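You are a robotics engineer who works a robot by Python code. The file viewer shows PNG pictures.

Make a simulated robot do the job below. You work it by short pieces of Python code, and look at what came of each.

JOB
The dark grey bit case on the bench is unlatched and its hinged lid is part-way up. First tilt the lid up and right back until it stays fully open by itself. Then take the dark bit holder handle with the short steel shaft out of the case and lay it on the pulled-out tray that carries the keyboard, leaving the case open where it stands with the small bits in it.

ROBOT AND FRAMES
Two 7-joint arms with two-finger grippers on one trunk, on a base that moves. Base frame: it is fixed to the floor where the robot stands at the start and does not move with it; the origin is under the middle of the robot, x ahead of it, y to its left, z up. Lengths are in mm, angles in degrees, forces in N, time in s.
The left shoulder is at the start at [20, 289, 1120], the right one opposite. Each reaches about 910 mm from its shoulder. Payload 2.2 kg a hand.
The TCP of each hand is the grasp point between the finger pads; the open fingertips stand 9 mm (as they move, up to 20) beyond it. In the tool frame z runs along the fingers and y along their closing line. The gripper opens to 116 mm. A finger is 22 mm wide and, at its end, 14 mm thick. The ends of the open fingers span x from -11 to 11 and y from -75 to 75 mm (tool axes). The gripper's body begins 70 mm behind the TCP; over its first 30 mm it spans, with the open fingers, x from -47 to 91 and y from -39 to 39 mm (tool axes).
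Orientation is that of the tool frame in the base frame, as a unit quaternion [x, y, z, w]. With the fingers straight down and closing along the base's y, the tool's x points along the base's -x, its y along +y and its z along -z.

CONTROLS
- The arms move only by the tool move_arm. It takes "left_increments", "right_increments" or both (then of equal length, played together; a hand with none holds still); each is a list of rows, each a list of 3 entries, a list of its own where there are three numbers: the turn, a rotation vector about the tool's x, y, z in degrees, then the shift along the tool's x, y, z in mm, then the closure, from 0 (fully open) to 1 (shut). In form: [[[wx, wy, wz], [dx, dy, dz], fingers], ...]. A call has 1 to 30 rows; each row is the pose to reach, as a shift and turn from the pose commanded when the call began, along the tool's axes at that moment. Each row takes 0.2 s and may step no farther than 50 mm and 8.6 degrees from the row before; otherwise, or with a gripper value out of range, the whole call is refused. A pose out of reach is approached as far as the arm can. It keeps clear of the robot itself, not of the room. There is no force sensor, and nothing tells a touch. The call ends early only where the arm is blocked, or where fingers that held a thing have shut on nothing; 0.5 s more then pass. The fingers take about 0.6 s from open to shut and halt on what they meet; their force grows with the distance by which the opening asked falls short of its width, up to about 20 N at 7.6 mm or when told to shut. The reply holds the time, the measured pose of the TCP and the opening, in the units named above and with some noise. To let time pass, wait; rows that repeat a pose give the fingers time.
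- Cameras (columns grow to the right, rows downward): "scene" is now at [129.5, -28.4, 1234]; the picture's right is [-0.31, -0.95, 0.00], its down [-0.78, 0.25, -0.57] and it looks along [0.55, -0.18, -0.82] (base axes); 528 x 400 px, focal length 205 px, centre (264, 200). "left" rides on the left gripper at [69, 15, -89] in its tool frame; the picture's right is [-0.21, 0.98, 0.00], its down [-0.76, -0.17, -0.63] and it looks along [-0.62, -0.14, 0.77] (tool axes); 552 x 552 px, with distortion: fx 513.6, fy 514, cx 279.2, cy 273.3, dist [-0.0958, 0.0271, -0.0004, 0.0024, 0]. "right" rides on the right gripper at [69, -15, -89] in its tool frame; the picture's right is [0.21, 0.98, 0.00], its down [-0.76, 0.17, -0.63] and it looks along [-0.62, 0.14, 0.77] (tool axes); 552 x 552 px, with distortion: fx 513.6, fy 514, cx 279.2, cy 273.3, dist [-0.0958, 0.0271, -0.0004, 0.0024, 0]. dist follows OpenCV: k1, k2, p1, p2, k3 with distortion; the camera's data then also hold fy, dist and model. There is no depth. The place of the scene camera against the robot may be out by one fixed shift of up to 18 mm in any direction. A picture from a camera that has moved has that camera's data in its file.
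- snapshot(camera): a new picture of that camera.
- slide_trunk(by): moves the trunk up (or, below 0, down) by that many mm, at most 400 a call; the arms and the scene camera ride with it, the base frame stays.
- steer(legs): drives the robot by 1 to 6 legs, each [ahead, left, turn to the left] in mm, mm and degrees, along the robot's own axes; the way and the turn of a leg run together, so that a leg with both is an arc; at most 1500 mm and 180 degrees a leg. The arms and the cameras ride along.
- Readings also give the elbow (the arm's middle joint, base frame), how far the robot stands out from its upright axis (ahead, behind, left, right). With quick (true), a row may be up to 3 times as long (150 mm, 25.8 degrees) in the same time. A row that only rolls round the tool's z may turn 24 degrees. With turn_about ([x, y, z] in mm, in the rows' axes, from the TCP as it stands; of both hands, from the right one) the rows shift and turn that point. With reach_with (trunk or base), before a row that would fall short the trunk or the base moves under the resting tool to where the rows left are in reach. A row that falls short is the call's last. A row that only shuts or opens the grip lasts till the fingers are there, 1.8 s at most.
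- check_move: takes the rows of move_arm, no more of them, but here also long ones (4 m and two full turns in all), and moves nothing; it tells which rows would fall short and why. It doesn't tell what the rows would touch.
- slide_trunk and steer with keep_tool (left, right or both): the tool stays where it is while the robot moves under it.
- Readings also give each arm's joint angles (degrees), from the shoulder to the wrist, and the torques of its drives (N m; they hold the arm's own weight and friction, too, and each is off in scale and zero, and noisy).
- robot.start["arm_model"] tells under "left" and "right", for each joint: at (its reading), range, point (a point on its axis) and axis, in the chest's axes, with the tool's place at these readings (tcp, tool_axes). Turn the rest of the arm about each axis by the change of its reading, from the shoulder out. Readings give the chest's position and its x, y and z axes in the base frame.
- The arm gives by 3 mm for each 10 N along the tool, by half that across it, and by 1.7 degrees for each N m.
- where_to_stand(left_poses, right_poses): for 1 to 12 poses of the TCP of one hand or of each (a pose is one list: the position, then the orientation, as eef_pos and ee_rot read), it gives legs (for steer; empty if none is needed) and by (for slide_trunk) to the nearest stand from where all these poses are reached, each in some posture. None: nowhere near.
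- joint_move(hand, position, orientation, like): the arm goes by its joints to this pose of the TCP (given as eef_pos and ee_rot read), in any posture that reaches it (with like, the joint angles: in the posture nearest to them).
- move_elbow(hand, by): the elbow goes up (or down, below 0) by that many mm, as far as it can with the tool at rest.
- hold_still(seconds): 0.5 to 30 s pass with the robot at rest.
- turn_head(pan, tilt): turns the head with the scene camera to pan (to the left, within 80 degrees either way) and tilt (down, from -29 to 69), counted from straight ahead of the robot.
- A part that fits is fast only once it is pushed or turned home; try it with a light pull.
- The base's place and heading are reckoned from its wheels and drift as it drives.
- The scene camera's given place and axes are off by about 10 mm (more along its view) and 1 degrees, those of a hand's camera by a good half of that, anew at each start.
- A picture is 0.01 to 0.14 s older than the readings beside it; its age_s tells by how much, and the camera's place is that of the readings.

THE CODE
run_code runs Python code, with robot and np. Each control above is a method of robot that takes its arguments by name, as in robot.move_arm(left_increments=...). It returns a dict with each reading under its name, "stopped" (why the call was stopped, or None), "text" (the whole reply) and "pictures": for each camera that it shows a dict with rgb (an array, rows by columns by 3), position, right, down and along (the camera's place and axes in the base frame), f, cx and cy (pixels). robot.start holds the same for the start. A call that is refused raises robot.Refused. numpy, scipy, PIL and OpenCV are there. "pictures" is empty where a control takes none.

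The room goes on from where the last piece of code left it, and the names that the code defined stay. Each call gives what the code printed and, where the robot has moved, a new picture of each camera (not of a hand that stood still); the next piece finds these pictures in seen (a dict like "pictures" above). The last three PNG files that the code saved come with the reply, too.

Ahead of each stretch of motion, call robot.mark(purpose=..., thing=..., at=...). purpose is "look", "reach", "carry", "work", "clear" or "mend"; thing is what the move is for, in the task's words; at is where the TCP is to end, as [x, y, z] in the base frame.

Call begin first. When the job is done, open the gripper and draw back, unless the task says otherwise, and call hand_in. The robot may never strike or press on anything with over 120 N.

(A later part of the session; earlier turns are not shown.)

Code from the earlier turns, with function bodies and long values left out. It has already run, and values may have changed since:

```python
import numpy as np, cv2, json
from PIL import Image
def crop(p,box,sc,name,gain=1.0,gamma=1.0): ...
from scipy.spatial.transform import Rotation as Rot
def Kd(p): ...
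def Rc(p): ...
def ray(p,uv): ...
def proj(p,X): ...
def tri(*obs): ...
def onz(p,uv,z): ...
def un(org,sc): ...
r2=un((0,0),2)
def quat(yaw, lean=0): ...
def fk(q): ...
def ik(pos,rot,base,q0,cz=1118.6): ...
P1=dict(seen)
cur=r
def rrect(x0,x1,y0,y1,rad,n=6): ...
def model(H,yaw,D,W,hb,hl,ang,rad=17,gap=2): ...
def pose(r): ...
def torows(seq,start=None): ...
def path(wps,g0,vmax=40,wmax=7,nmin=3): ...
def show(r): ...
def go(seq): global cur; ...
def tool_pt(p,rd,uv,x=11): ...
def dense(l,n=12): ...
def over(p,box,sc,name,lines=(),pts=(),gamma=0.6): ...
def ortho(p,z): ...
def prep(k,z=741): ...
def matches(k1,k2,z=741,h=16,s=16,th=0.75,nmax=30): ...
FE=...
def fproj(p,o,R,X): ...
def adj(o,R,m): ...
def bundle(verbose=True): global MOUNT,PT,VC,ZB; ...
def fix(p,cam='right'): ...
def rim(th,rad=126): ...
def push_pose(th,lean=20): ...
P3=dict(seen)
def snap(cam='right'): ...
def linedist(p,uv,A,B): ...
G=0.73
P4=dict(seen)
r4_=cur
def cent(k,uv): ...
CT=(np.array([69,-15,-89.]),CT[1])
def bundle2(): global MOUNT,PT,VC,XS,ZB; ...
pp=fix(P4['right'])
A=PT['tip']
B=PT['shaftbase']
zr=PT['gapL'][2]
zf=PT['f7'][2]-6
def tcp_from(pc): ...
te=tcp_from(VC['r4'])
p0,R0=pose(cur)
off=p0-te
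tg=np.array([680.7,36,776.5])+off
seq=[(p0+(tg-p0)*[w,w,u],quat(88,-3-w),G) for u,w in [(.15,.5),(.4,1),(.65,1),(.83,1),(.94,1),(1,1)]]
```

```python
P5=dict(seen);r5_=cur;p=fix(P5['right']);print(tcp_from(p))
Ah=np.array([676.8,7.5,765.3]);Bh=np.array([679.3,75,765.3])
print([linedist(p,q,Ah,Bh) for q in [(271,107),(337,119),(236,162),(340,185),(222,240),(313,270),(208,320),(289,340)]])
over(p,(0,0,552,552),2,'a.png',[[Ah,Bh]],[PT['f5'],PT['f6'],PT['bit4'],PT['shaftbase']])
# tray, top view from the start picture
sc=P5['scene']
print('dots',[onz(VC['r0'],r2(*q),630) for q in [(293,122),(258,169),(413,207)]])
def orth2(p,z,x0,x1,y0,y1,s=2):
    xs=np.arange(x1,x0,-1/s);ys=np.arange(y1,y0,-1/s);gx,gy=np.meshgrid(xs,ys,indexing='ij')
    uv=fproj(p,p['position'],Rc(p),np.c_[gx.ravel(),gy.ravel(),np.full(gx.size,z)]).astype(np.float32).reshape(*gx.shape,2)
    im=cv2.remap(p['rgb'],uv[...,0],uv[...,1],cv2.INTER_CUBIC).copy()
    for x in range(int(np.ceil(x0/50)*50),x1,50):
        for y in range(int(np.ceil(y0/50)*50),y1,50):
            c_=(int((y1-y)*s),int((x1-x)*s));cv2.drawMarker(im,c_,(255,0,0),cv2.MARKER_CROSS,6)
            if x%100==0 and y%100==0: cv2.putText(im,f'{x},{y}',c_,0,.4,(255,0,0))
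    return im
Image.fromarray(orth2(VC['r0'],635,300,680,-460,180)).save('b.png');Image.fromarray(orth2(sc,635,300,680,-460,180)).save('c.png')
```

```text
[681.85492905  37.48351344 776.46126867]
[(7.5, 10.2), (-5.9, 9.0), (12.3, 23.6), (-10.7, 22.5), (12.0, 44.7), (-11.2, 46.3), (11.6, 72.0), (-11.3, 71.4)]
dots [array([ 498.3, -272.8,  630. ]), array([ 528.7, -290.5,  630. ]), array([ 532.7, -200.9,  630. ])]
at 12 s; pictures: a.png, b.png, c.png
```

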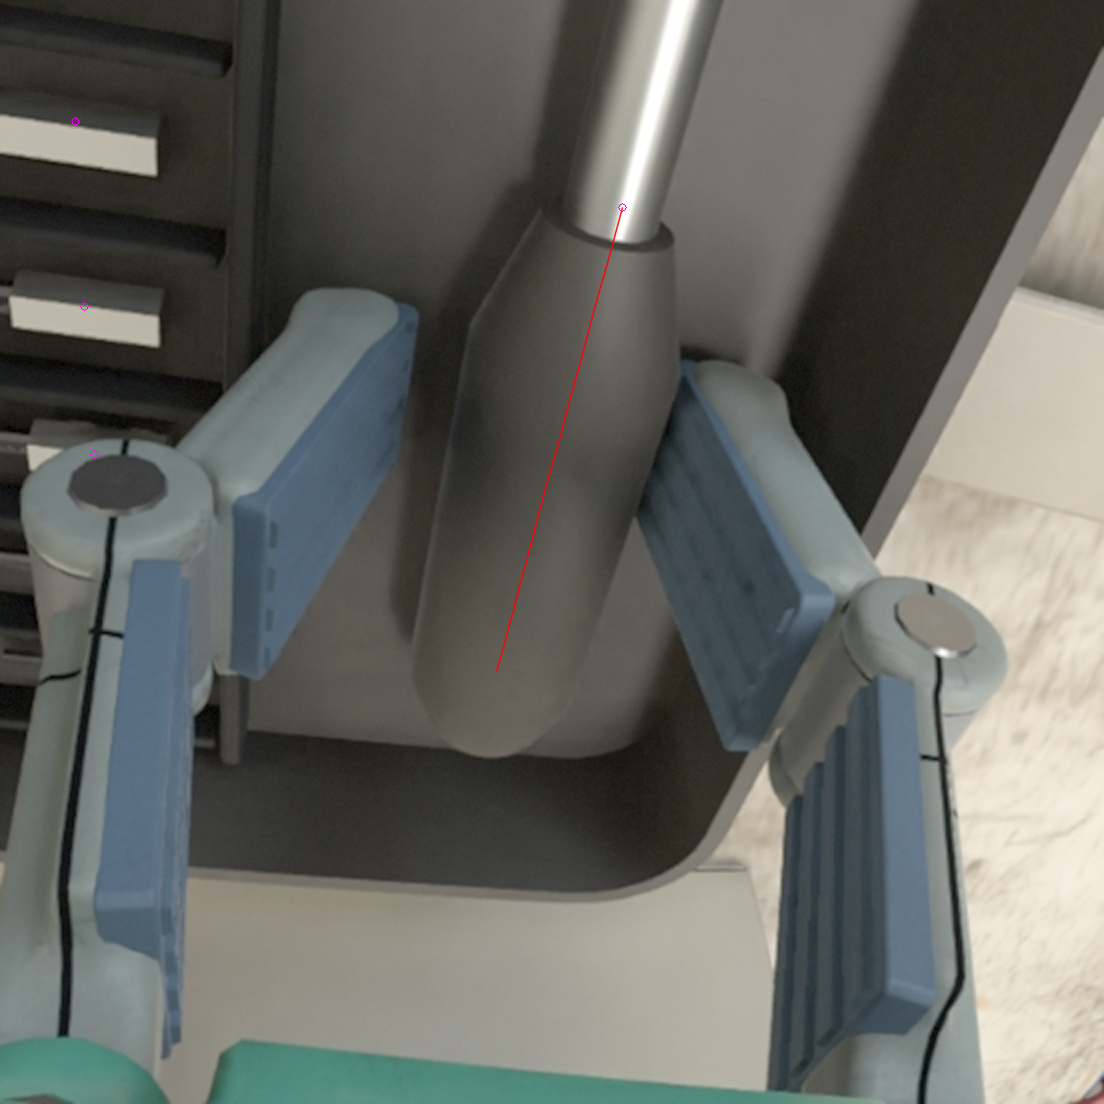

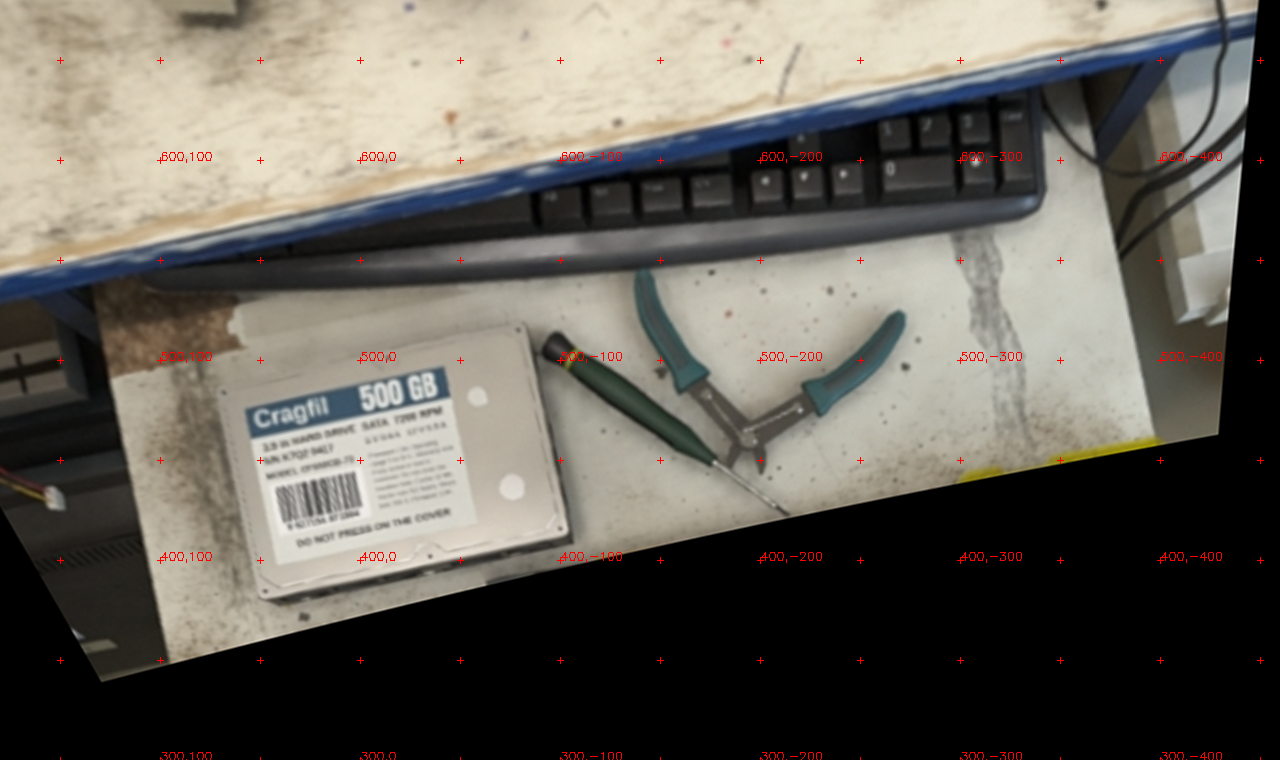

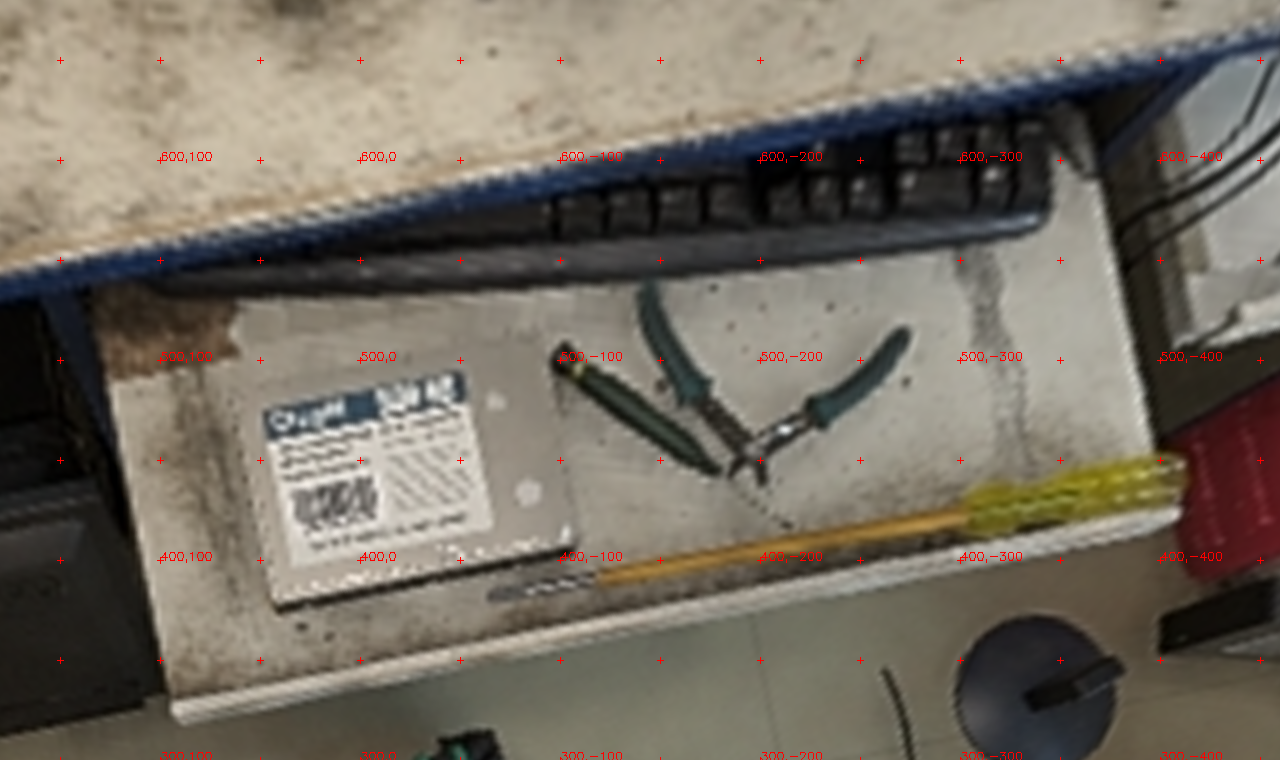

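```python
p0,R0=pose(cur)
g=p0+[-2,0,0.3]
robot.mark(purpose="reach",thing="dark bit holder handle",at=g.round().tolist())
r=go([(g,R0,0.80),(g,R0,1.0)])
if 17<r['right_finger_gap']<27:
    p0,R0=pose(cur)
    seq=[(p0+[dx,0,dz],R0,1.0) for dx,dz in [(0,5),(0,17),(0,37),(-3,60),(-8,75)]]
    robot.mark(purpose="carry",thing="dark bit holder handle",at=seq[-1][0].round().tolist())
    r=go(seq)
```

```text
t 12.6 stopped None pos [679.5  35.8 776.1] gap 21.1
[[-0.032 -0.997 -0.072]
 [-0.999  0.033 -0.   ]
 [ 0.003  0.072 -0.997]]
[104.5, 1.3, 36.8, 69.9, -45.4, -52.3, -32.5] [31.81, 1.02, 3.46, -3.78, 0.07, -0.09, 0.14] [527.8, -182.2, 1189.5] [103.9, 10.8, 1118.1]
t 14.2 stopped None pos [670.2  35.2 852.6] gap 21.1
[[-0.032 -0.997 -0.072]
 [-0.999  0.033 -0.   ]
 [ 0.003  0.072 -0.997]]
[113.7, 3.2, 38.5, 76.1, -42.5, -56.1, -31.7] [30.26, 1.01, 3.99, -4.05, 0.01, -0.14, 0.11] [517.4, -196.9, 1246.5] [104.0, 10.8, 1118.1]
at 14 s; pictures: scene, right
```

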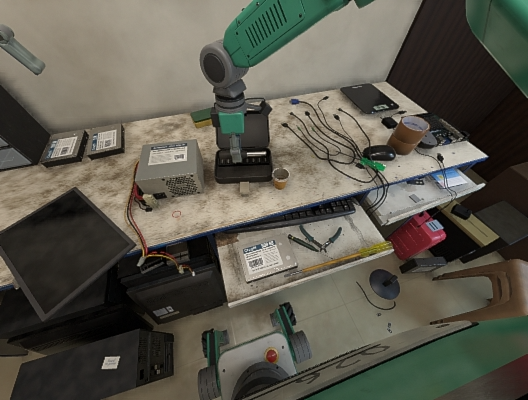

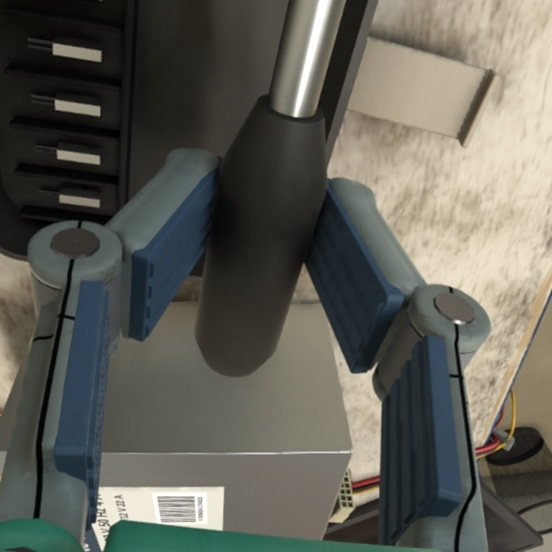

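```python
P6=dict(seen)
Rp=quat(115,0)*Rot.from_euler('x',0,degrees=True)
seq=path([((570,-95,858),quat(96,-3),1.0),((497,-262,825),quat(110,-1),1.0),((486,-305,735),Rp,1.0)],1.0,vmax=36)
ck=robot.check_move(right_increments=torows(seq+[(np.array([488,-305,z]),Rp,1.0) for z in (700,670,650)]))['text'];print(len(seq),ck)
if 'every row is in reach' in ck:
    robot.mark(purpose="carry",thing="dark bit holder handle",at=[486,-305,735])
    r=go(seq)
```

```text
15 every row is in reach
t 18.3 stopped None pos [ 485.9 -306.2  732.6] gap 21.1
[[ 0.421 -0.907 -0.001]
 [-0.907 -0.421  0.003]
 [-0.003 -0.001 -1.   ]]
[123.7, 38.5, 1.9, 129.7, -117.3, -24.6, -16.1] [19.42, -3.9, 2.12, 0.2, 0.01, 0.04, 0.08] [472.8, -436.1, 1252.2] [102.5, 8.8, 1118.8]
at 18 s; pictures: scene, right
```

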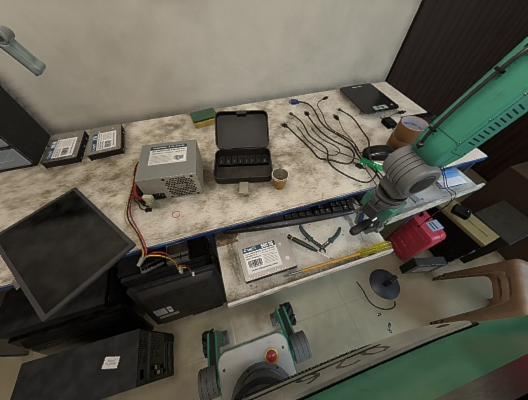

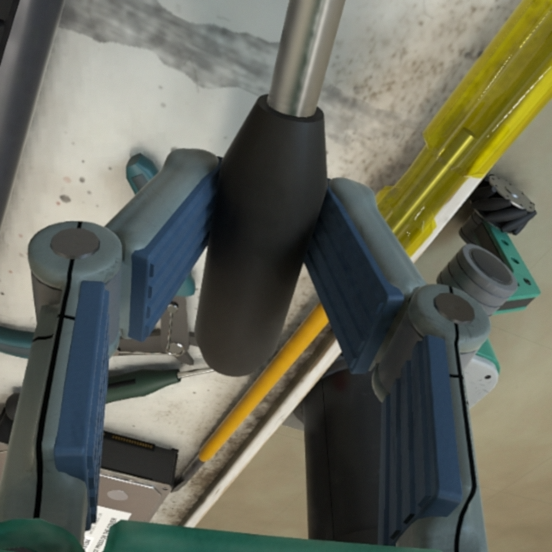

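```python
P7=dict(seen);r7_=cur;p7=fix(P7['right']);print(tcp_from(p7))
for o_,uv in [((830,290),(65.5,199)),((728,314),(29,289))]:
    X=[680-o_[1]/2,180-o_[0]/2,635];print(tri((VC['r0'],proj(VC['r0'],X)[0]),(p7,uv)))
def orth3(p,z,x0,x1,y0,y1,s=2):
    xs=np.arange(x1,x0,-1/s);ys=np.arange(y1,y0,-1/s);gx,gy=np.meshgrid(xs,ys,indexing='ij')
    uv=fproj(p,p['position'],Rc(p),np.c_[gx.ravel(),gy.ravel(),np.full(gx.size,z)]).astype(np.float32).reshape(*gx.shape,2)
    return cv2.remap(p['rgb'],uv[...,0],uv[...,1],cv2.INTER_CUBIC).copy()
for z in range(620,650,4):
    a_=orth3(p7,z,490,555,-318,-285).mean(2).astype(np.float32);b_=orth3(VC['r0'],z,475,570,-333,-270).mean(2).astype(np.float32)
    cc=cv2.matchTemplate(b_,a_,cv2.TM_CCOEFF_NORMED);i,j=np.unravel_index(cc.argmax(),cc.shape);print(z,cc.max().round(2),(i-30)/2,(j-30)/2)
def foot(z,c,yaw):
    R=quat(yaw);out=[]
    for p in (p7,VC['r0']):
        im=orth3(p,z,400,600,-420,-200,3)
        for poly in [[(-46,-10),(14,-12),(29,-6),(29,-4),(80,-4),(80,4),(29,4),(29,6),(14,12),(-46,10)],[(-11,17),(11,17),(11,33),(-11,33)],[(-11,-17),(11,-17),(11,-33),(-11,-33)]]:
            W=R.apply([[*q,0] for q in poly])+[*c,0];cv2.polylines(im,[np.c_[(-200-W[:,1])*3,(600-W[:,0])*3].astype(np.int32)],True,(255,0,0),1)
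        out.append(im)
    Image.fromarray(np.hstack(out)).save('a.png')
foot(635,(488,-305),115)
crop(P7['scene'],(290,130,450,290),6,'b.png',1,.8)
```

```text
[ 485.53270457 -305.70594796  732.05228473]
(array([ 527.2, -232.6,  654.9]), [0.2, 0.2])
(array([ 519.1, -182.2,  655.5]), [3.9, 3.9])
620 0.69 -14.5 -0.5
624 0.7 -12.5 -2.0
628 0.71 -10.5 -3.5
632 0.71 -8.5 -5.0
636 0.71 -6.5 -6.5
640 0.71 -5.5 -3.0
644 0.72 -3.5 -4.0
648 0.74 -1.5 -5.5
at 18 s; pictures: a.png, b.png
```

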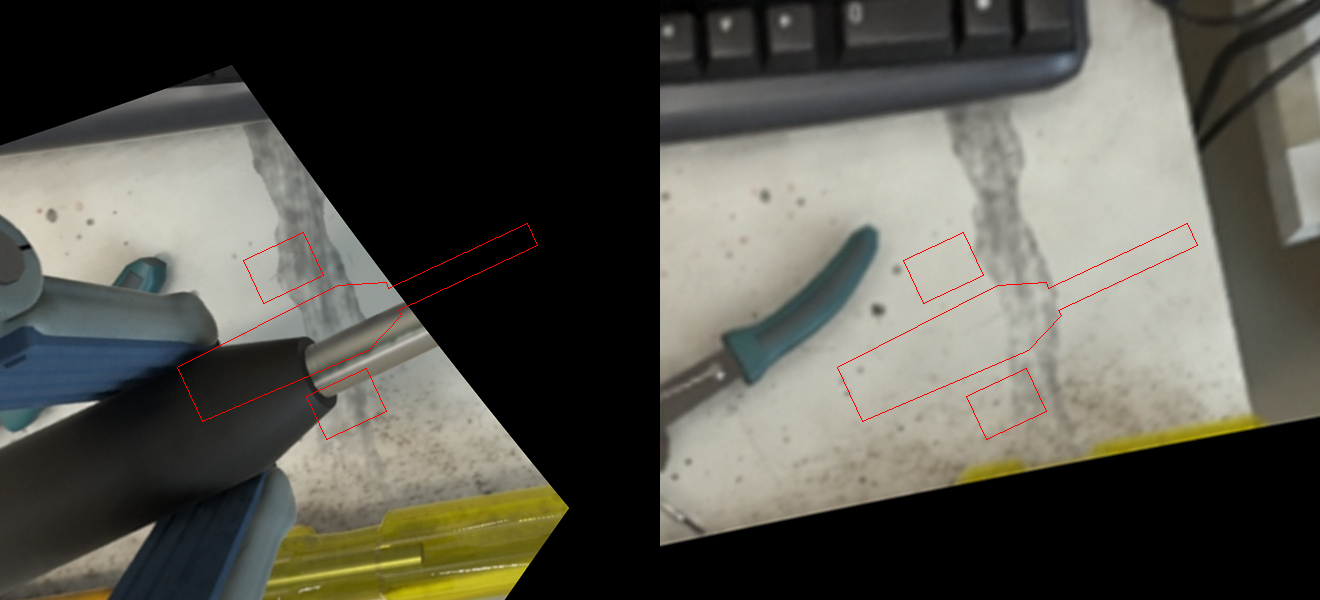

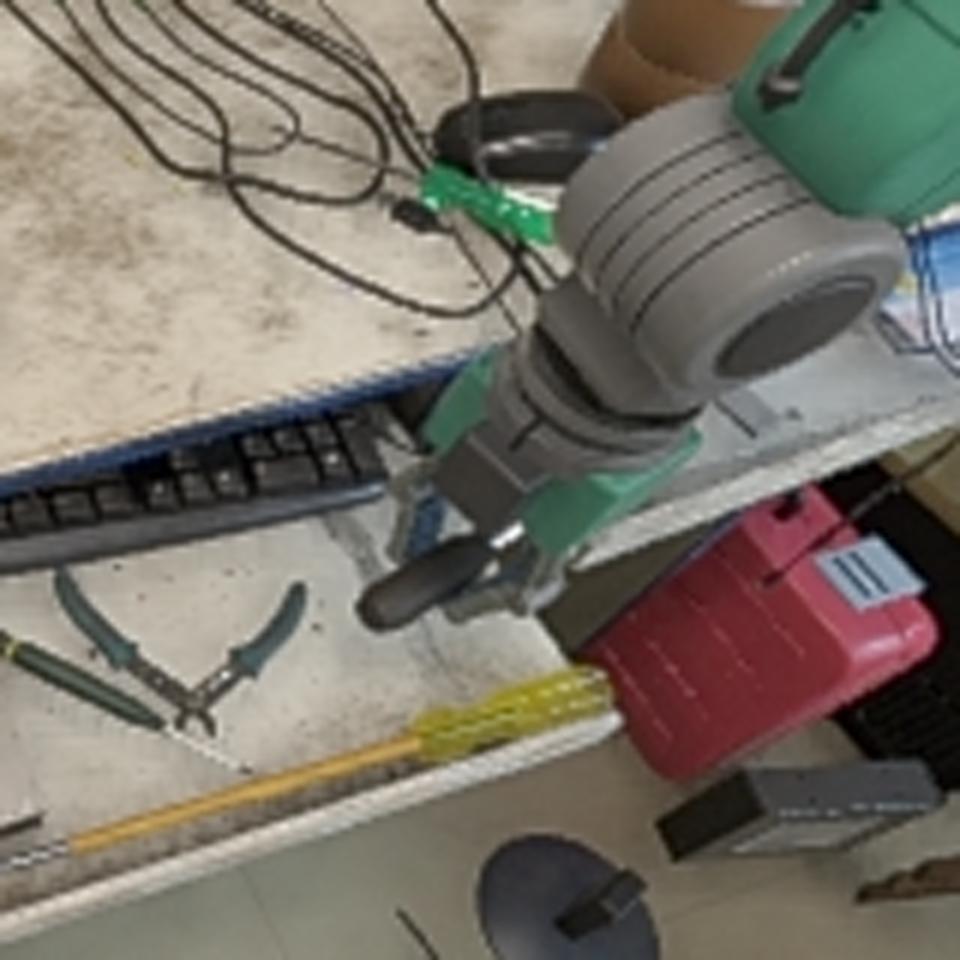

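```python
from scipy.optimize import minimize
def trayfit(pc,polys,zs,box=(420,560,-350,-150)):
    mk=np.zeros((552,552,3),np.uint8)
    for q in polys: cv2.fillPoly(mk,[np.array(q,np.int32)],(255,255,255))
    for z in zs:
        m=(orth3({**pc,'rgb':mk},z,*box)[...,0]>250).astype(np.float32)
        def hp(g,s): 
            nb=lambda s_:cv2.GaussianBlur(g*m,(0,0),s_)/(cv2.GaussianBlur(m,(0,0),s_)+1e-6)
            return (nb(s)-nb(9))[m>0]
        a_=hp(orth3(pc,z,*box).mean(2).astype(np.float32),2.0)
        def cost(d):
            b_=hp(orth3({**VC['r0'],'position':VC['r0']['position']+[d[0],d[1],0]},z,*box).mean(2).astype(np.float32),0.8)
            return -np.corrcoef(a_,b_)[0,1]
        d0=np.array([(z-655)*.4,-(z-655)*.5])
        s=minimize(cost,d0,method='Nelder-Mead',options={'initial_simplex':[d0,d0+[2,0],d0+[0,2]],'xatol':.05,'fatol':1e-4});print(z,round(-s.fun,3),s.x.round(1))
trayfit(p7,[[(75,2),(278,2),(262,88),(215,145),(120,145),(118,215),(25,222),(45,110)],[(352,2),(490,2),(415,125),(395,170),(335,170),(330,105)],[(12,262),(26,262),(34,318),(3,318)]],range(644,668,2))
foot(655,(484,-302),115)
```

```text
644 0.673 [-5.8  6.1]
646 0.713 [-4.3  5.2]
648 0.761 [-3.1  4.2]
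650 0.812 [-1.9  3.1]
652 0.853 [-0.8  1.9]
654 0.877 [0.2 0.8]
656 0.881 [ 1.3 -0.4]
658 0.862 [ 2.4 -1.5]
660 0.823 [ 3.4 -2.6]
662 0.777 [ 4.4 -3.8]
664 0.734 [ 5.2 -4.9]
666 0.696 [ 6.2 -6. ]
at 18 s; pictures: a.png
```

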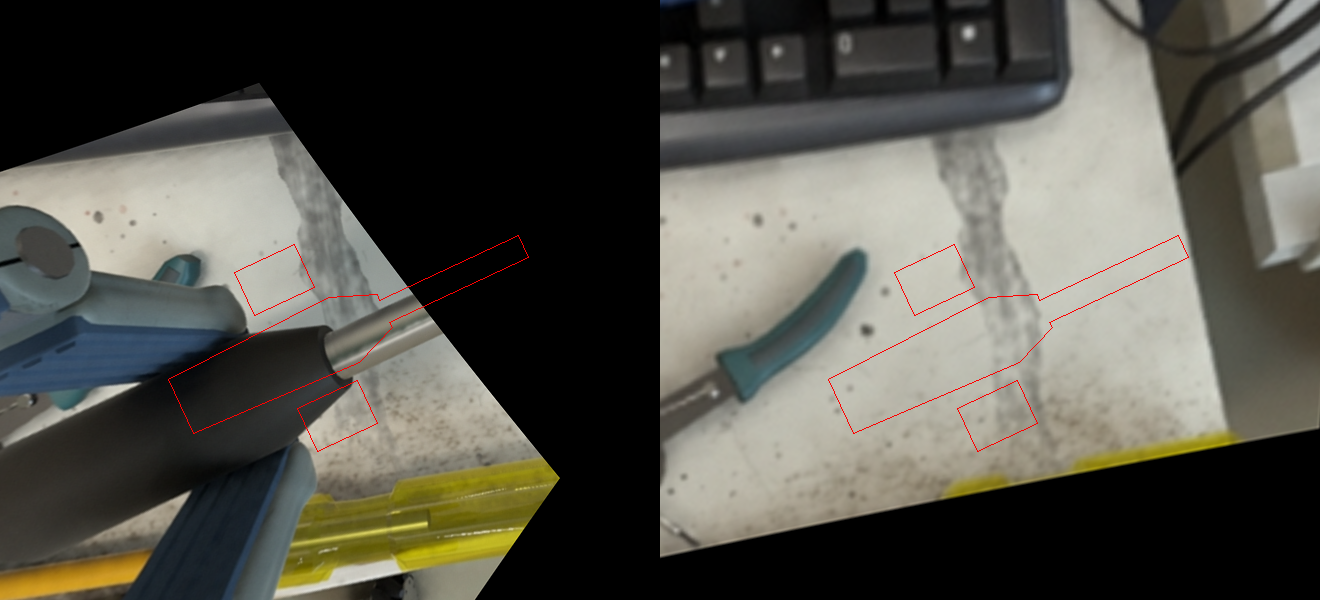

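```python
p0,R0=pose(cur);tg=np.array([478.5,-297,678.8]);Rp=quat(116,0)
seq=[(p0+(tg-p0)*[w,w,u],Rp,1.0) for u,w in [(.15,.4),(.42,.85),(.68,1),(.86,1),(.96,1),(1,1)]]
robot.mark(purpose="carry",thing="dark bit holder handle",at=tg.round().tolist())
r=go(seq)
p8=fix(snap());print(tcp_from(p8))
crop(p8,(0,0,552,552),2,'a.png',1,.7)
```

```text
t 20.0 stopped None pos [ 480.  -295.4  680. ] gap 21.1
[[ 0.438 -0.899  0.006]
 [-0.899 -0.438 -0.006]
 [ 0.008 -0.003 -1.   ]]
[111.4, 41.1, 9.6, 125.4, -126.7, -29.4, -9.8] [19.5, -2.66, 2.39, 0.58, -0.06, -0.02, 0.11] [490.5, -441.1, 1194.1] [102.5, 8.8, 1118.8]
[ 479.96295674 -296.66466696  680.19286914]
at 20 s; pictures: scene, right, a.png
```

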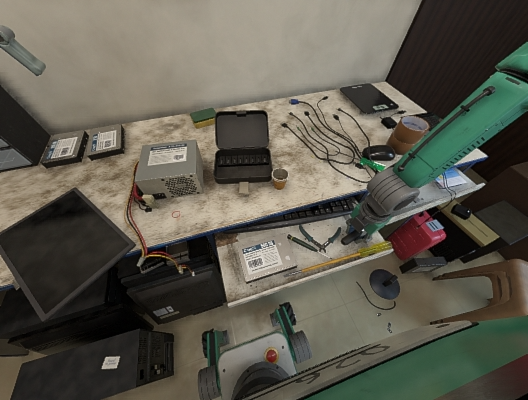

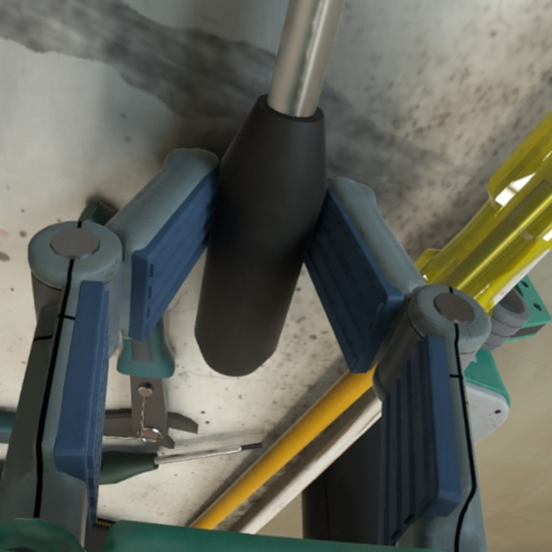

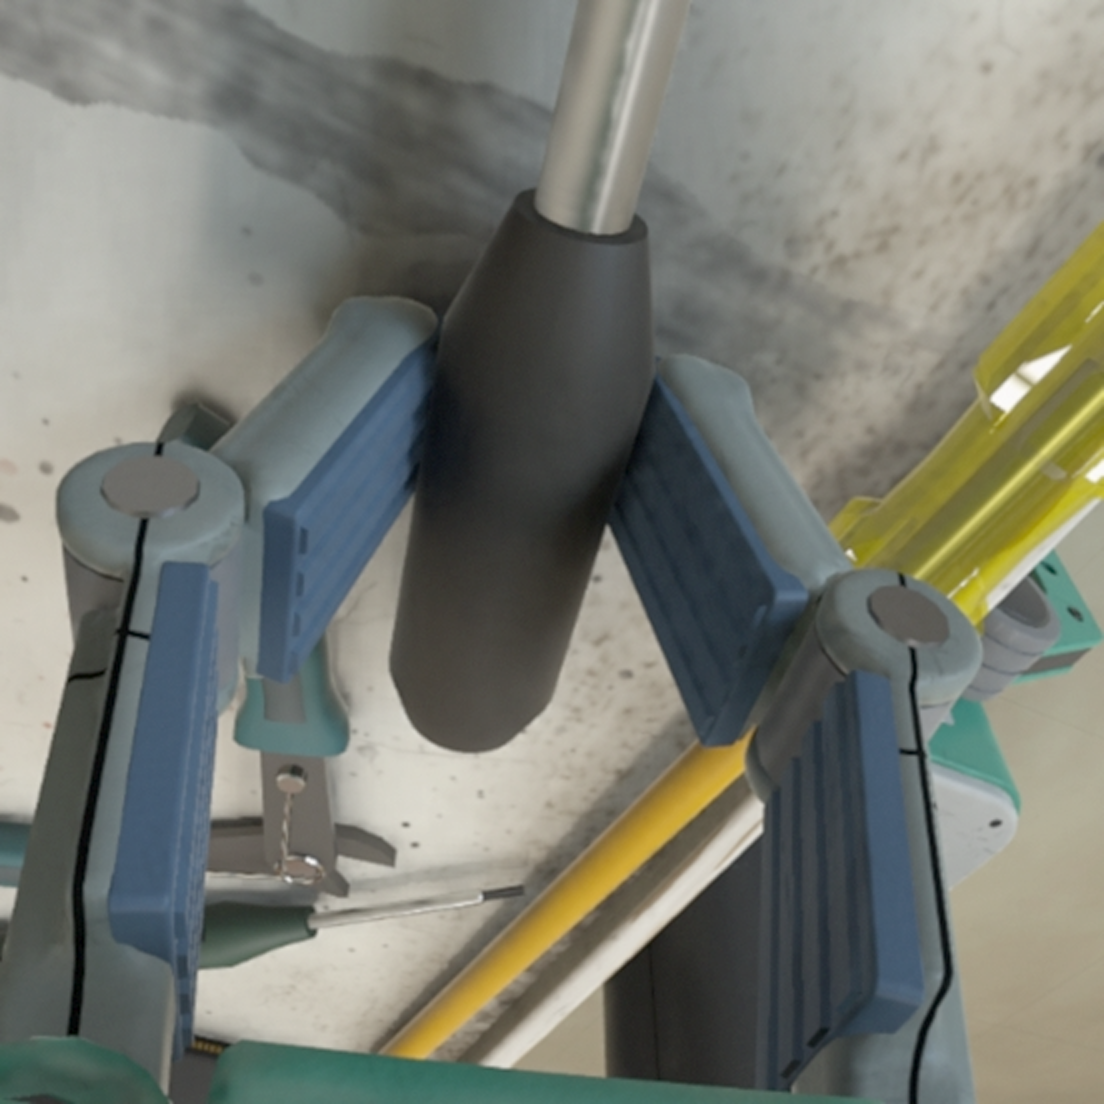

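```python
trayfit(p8,[[(2,2),(278,2),(255,88),(225,120),(150,140),(110,195),(75,195),(22,235),(30,300),(2,400)],[(352,2),(549,2),(549,100),(470,190),(420,235),(385,170),(335,160),(330,105)],[(305,290),(335,360),(255,425),(205,420),(200,390),(275,380)]],range(650,662,2))
```

```text
650 0.587 [-2.1  2.3]
652 0.607 [-1.1  1.1]
654 0.61 [ 0.  -0.3]
656 0.596 [ 0.7 -1.6]
658 0.577 [ 1.5 -2.8]
660 0.557 [ 2.6 -3.8]
at 20 s; pictures: none, as the robot has not moved
```

```python
p0,R0=pose(cur);tg=p0+[0,0,-3.0]
robot.mark(purpose="carry",thing="dark bit holder handle",at=tg.round().tolist())
r=go([(tg,R0,1.0),(tg,R0,0.86),(tg,R0,0.82),(tg,R0,0.78),(tg,R0,0.72)])
```

```text
t 21.5 stopped None pos [ 481.1 -295.2  676.5] gap 31.4
[[ 0.441 -0.898 -0.   ]
 [-0.898 -0.441 -0.004]
 [ 0.004  0.002 -1.   ]]
[110.7, 40.9, 9.8, 124.9, -126.7, -29.1, -9.8] [18.75, -2.35, 2.21, 0.48, -0.03, 0.02, 0.11] [492.6, -441.8, 1189.8] [102.5, 8.9, 1118.8]
at 22 s; pictures: scene, right
```

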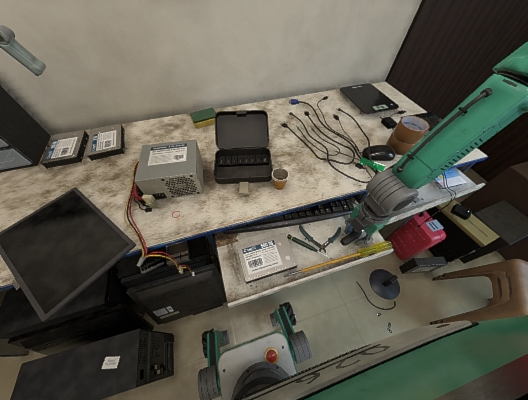

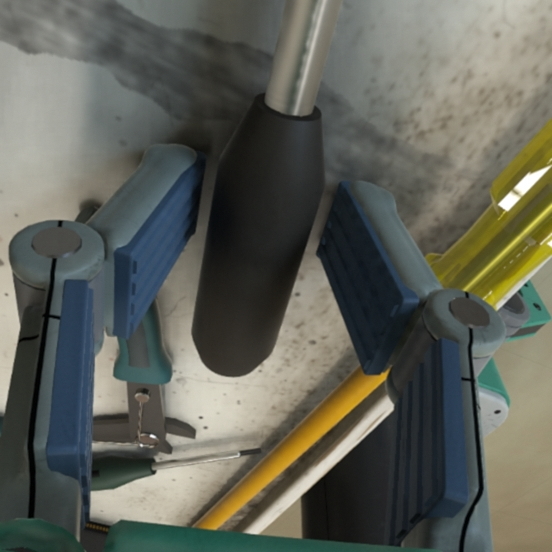

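```python
p0,R0=pose(cur)
seq=[(p0+[dx,0,dz],R0,g) for dx,dz,g in [(0,8,.72),(0,28,.72),(-2,62,.72),(-6,100,.65),(-10,135,.4),(-13,160,.15),(-15,172,0)]]
robot.mark(purpose="clear",thing="dark bit holder handle",at=seq[-1][0].round().tolist())
r=go(seq)
sc=snap('scene');crop(sc,(190,95,410,315),5,'a.png',1,.7)
print(np.abs(sc['rgb'].astype(float)-P7['scene']['rgb'])[105:195,205:295].mean())
Image.fromarray(cv2.resize(np.hstack([(255*(q['rgb'][100:200,200:300]/255.)**.6).astype(np.uint8) for q in (P1['scene'],P3['scene'],sc)]),None,fx=5,fy=5,interpolation=cv2.INTER_CUBIC)).save('b.png')
```

```text
t 23.5 stopped None pos [ 462.7 -296.3  847.2] gap 114.3
[[ 0.438 -0.899  0.007]
 [-0.899 -0.438  0.   ]
 [ 0.003 -0.007 -1.   ]]
[147.8, 27.0, -7.7, 141.9, -90.2, -17.8, -35.9] [15.23, -4.89, 1.89, -1.33, 0.02, -0.13, 0.06] [404.1, -392.2, 1376.2] [102.1, 9.3, 1118.7]
2.2769958847736627
at 23 s; pictures: scene, right, a.png, b.png
```

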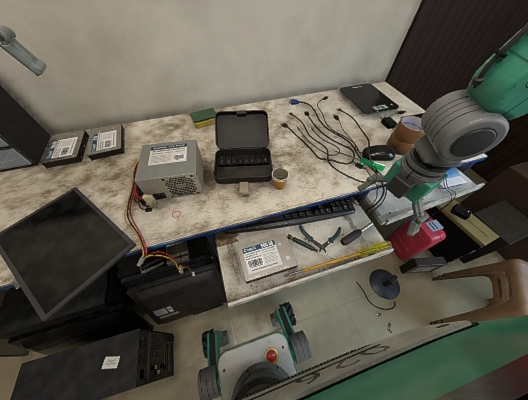

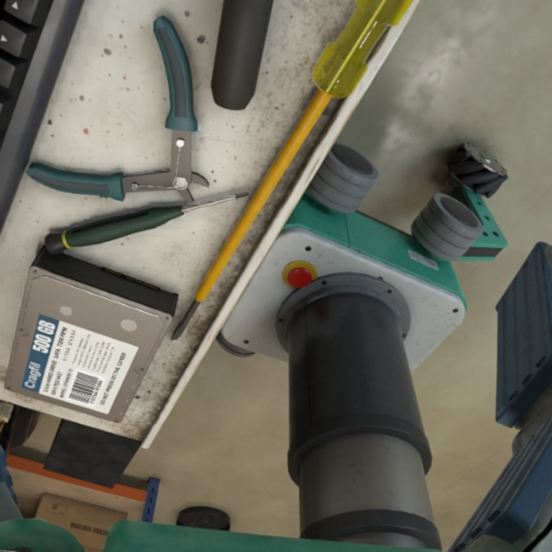

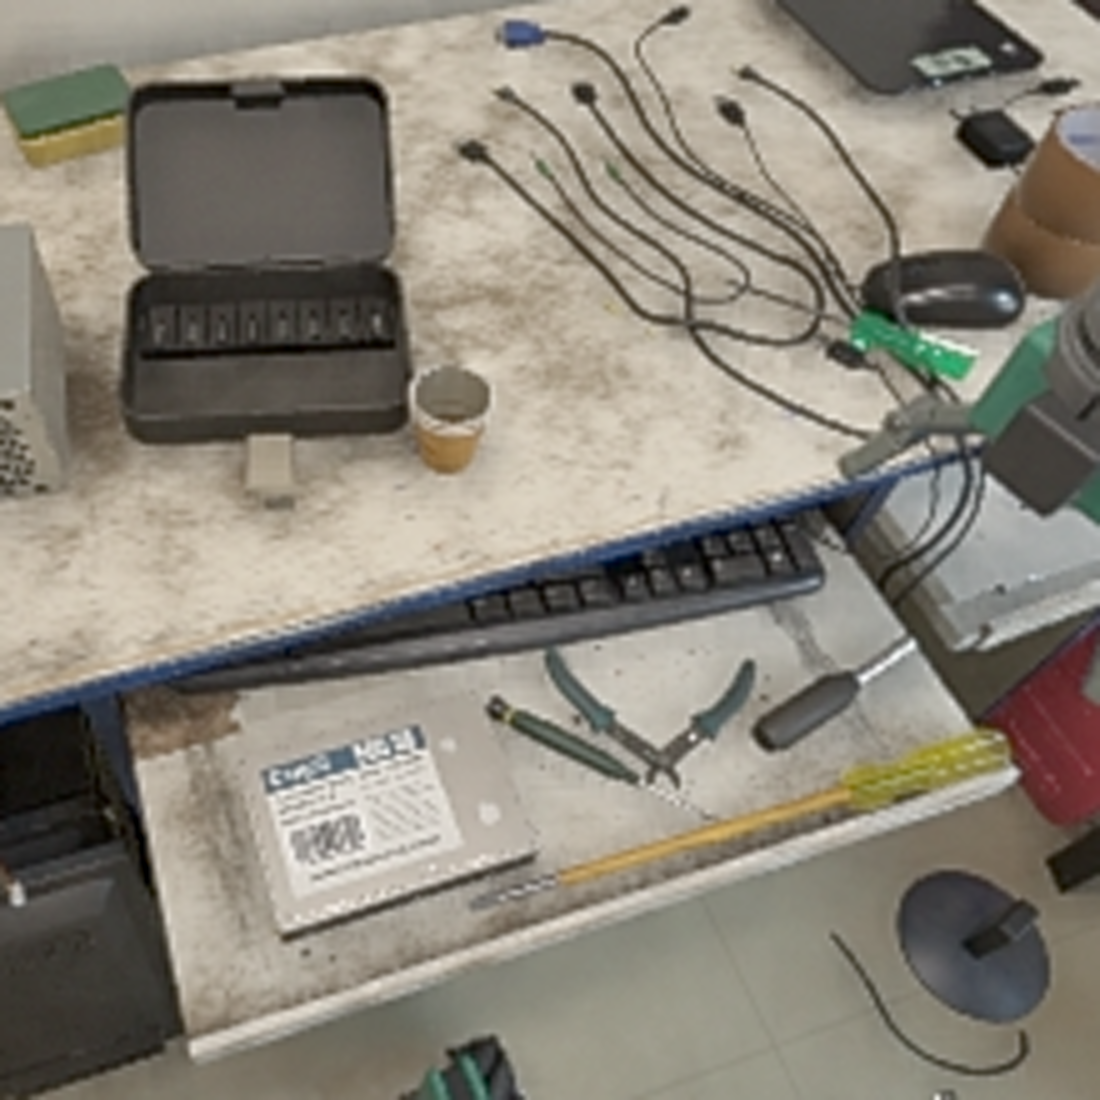

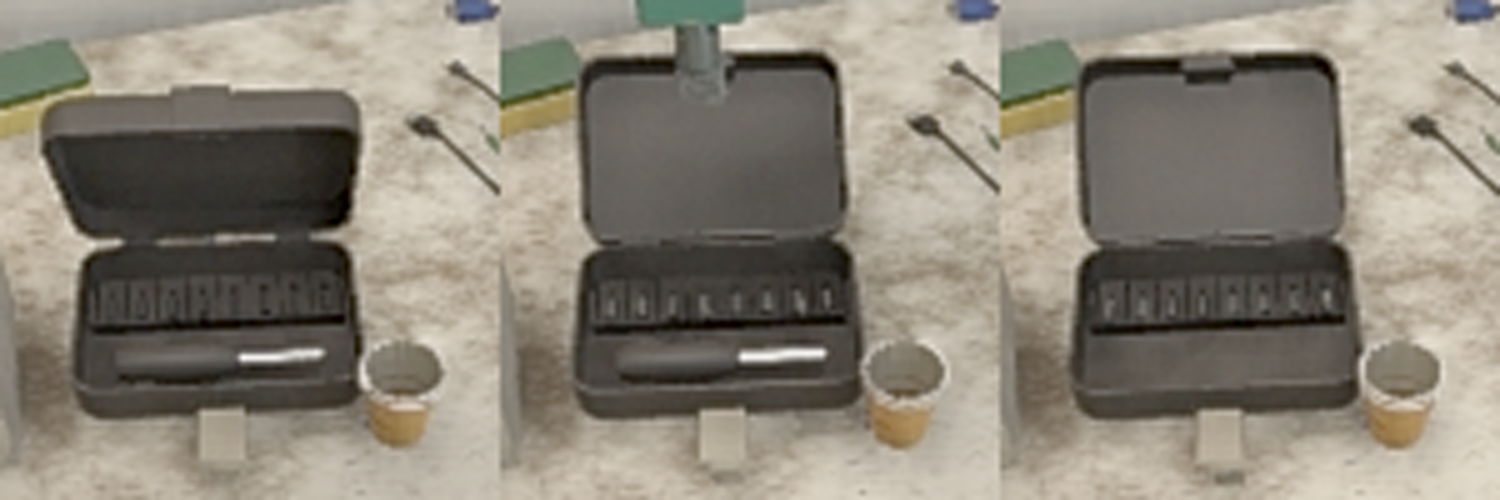

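```python
q0=snap();robot.hold_still(seconds=2);q1=snap()
for q in (q0,q1):
    m=q['rgb'][5:120,205:285].mean(2)<100;ys,xs=np.nonzero(m);print(xs.mean().round(2),ys.mean().round(2))
```

```text
33.62 48.74
33.44 48.69
at 25 s; pictures: scene
```

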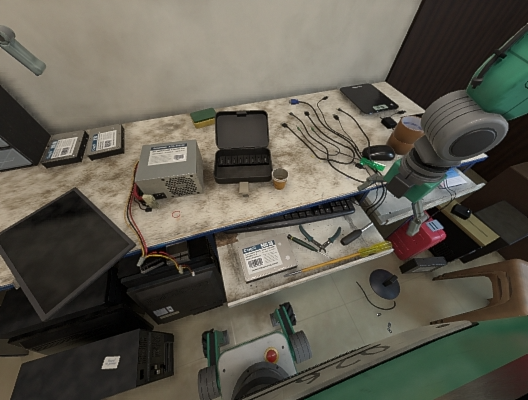

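Request:
hand_in()

```text
Handed in.
```

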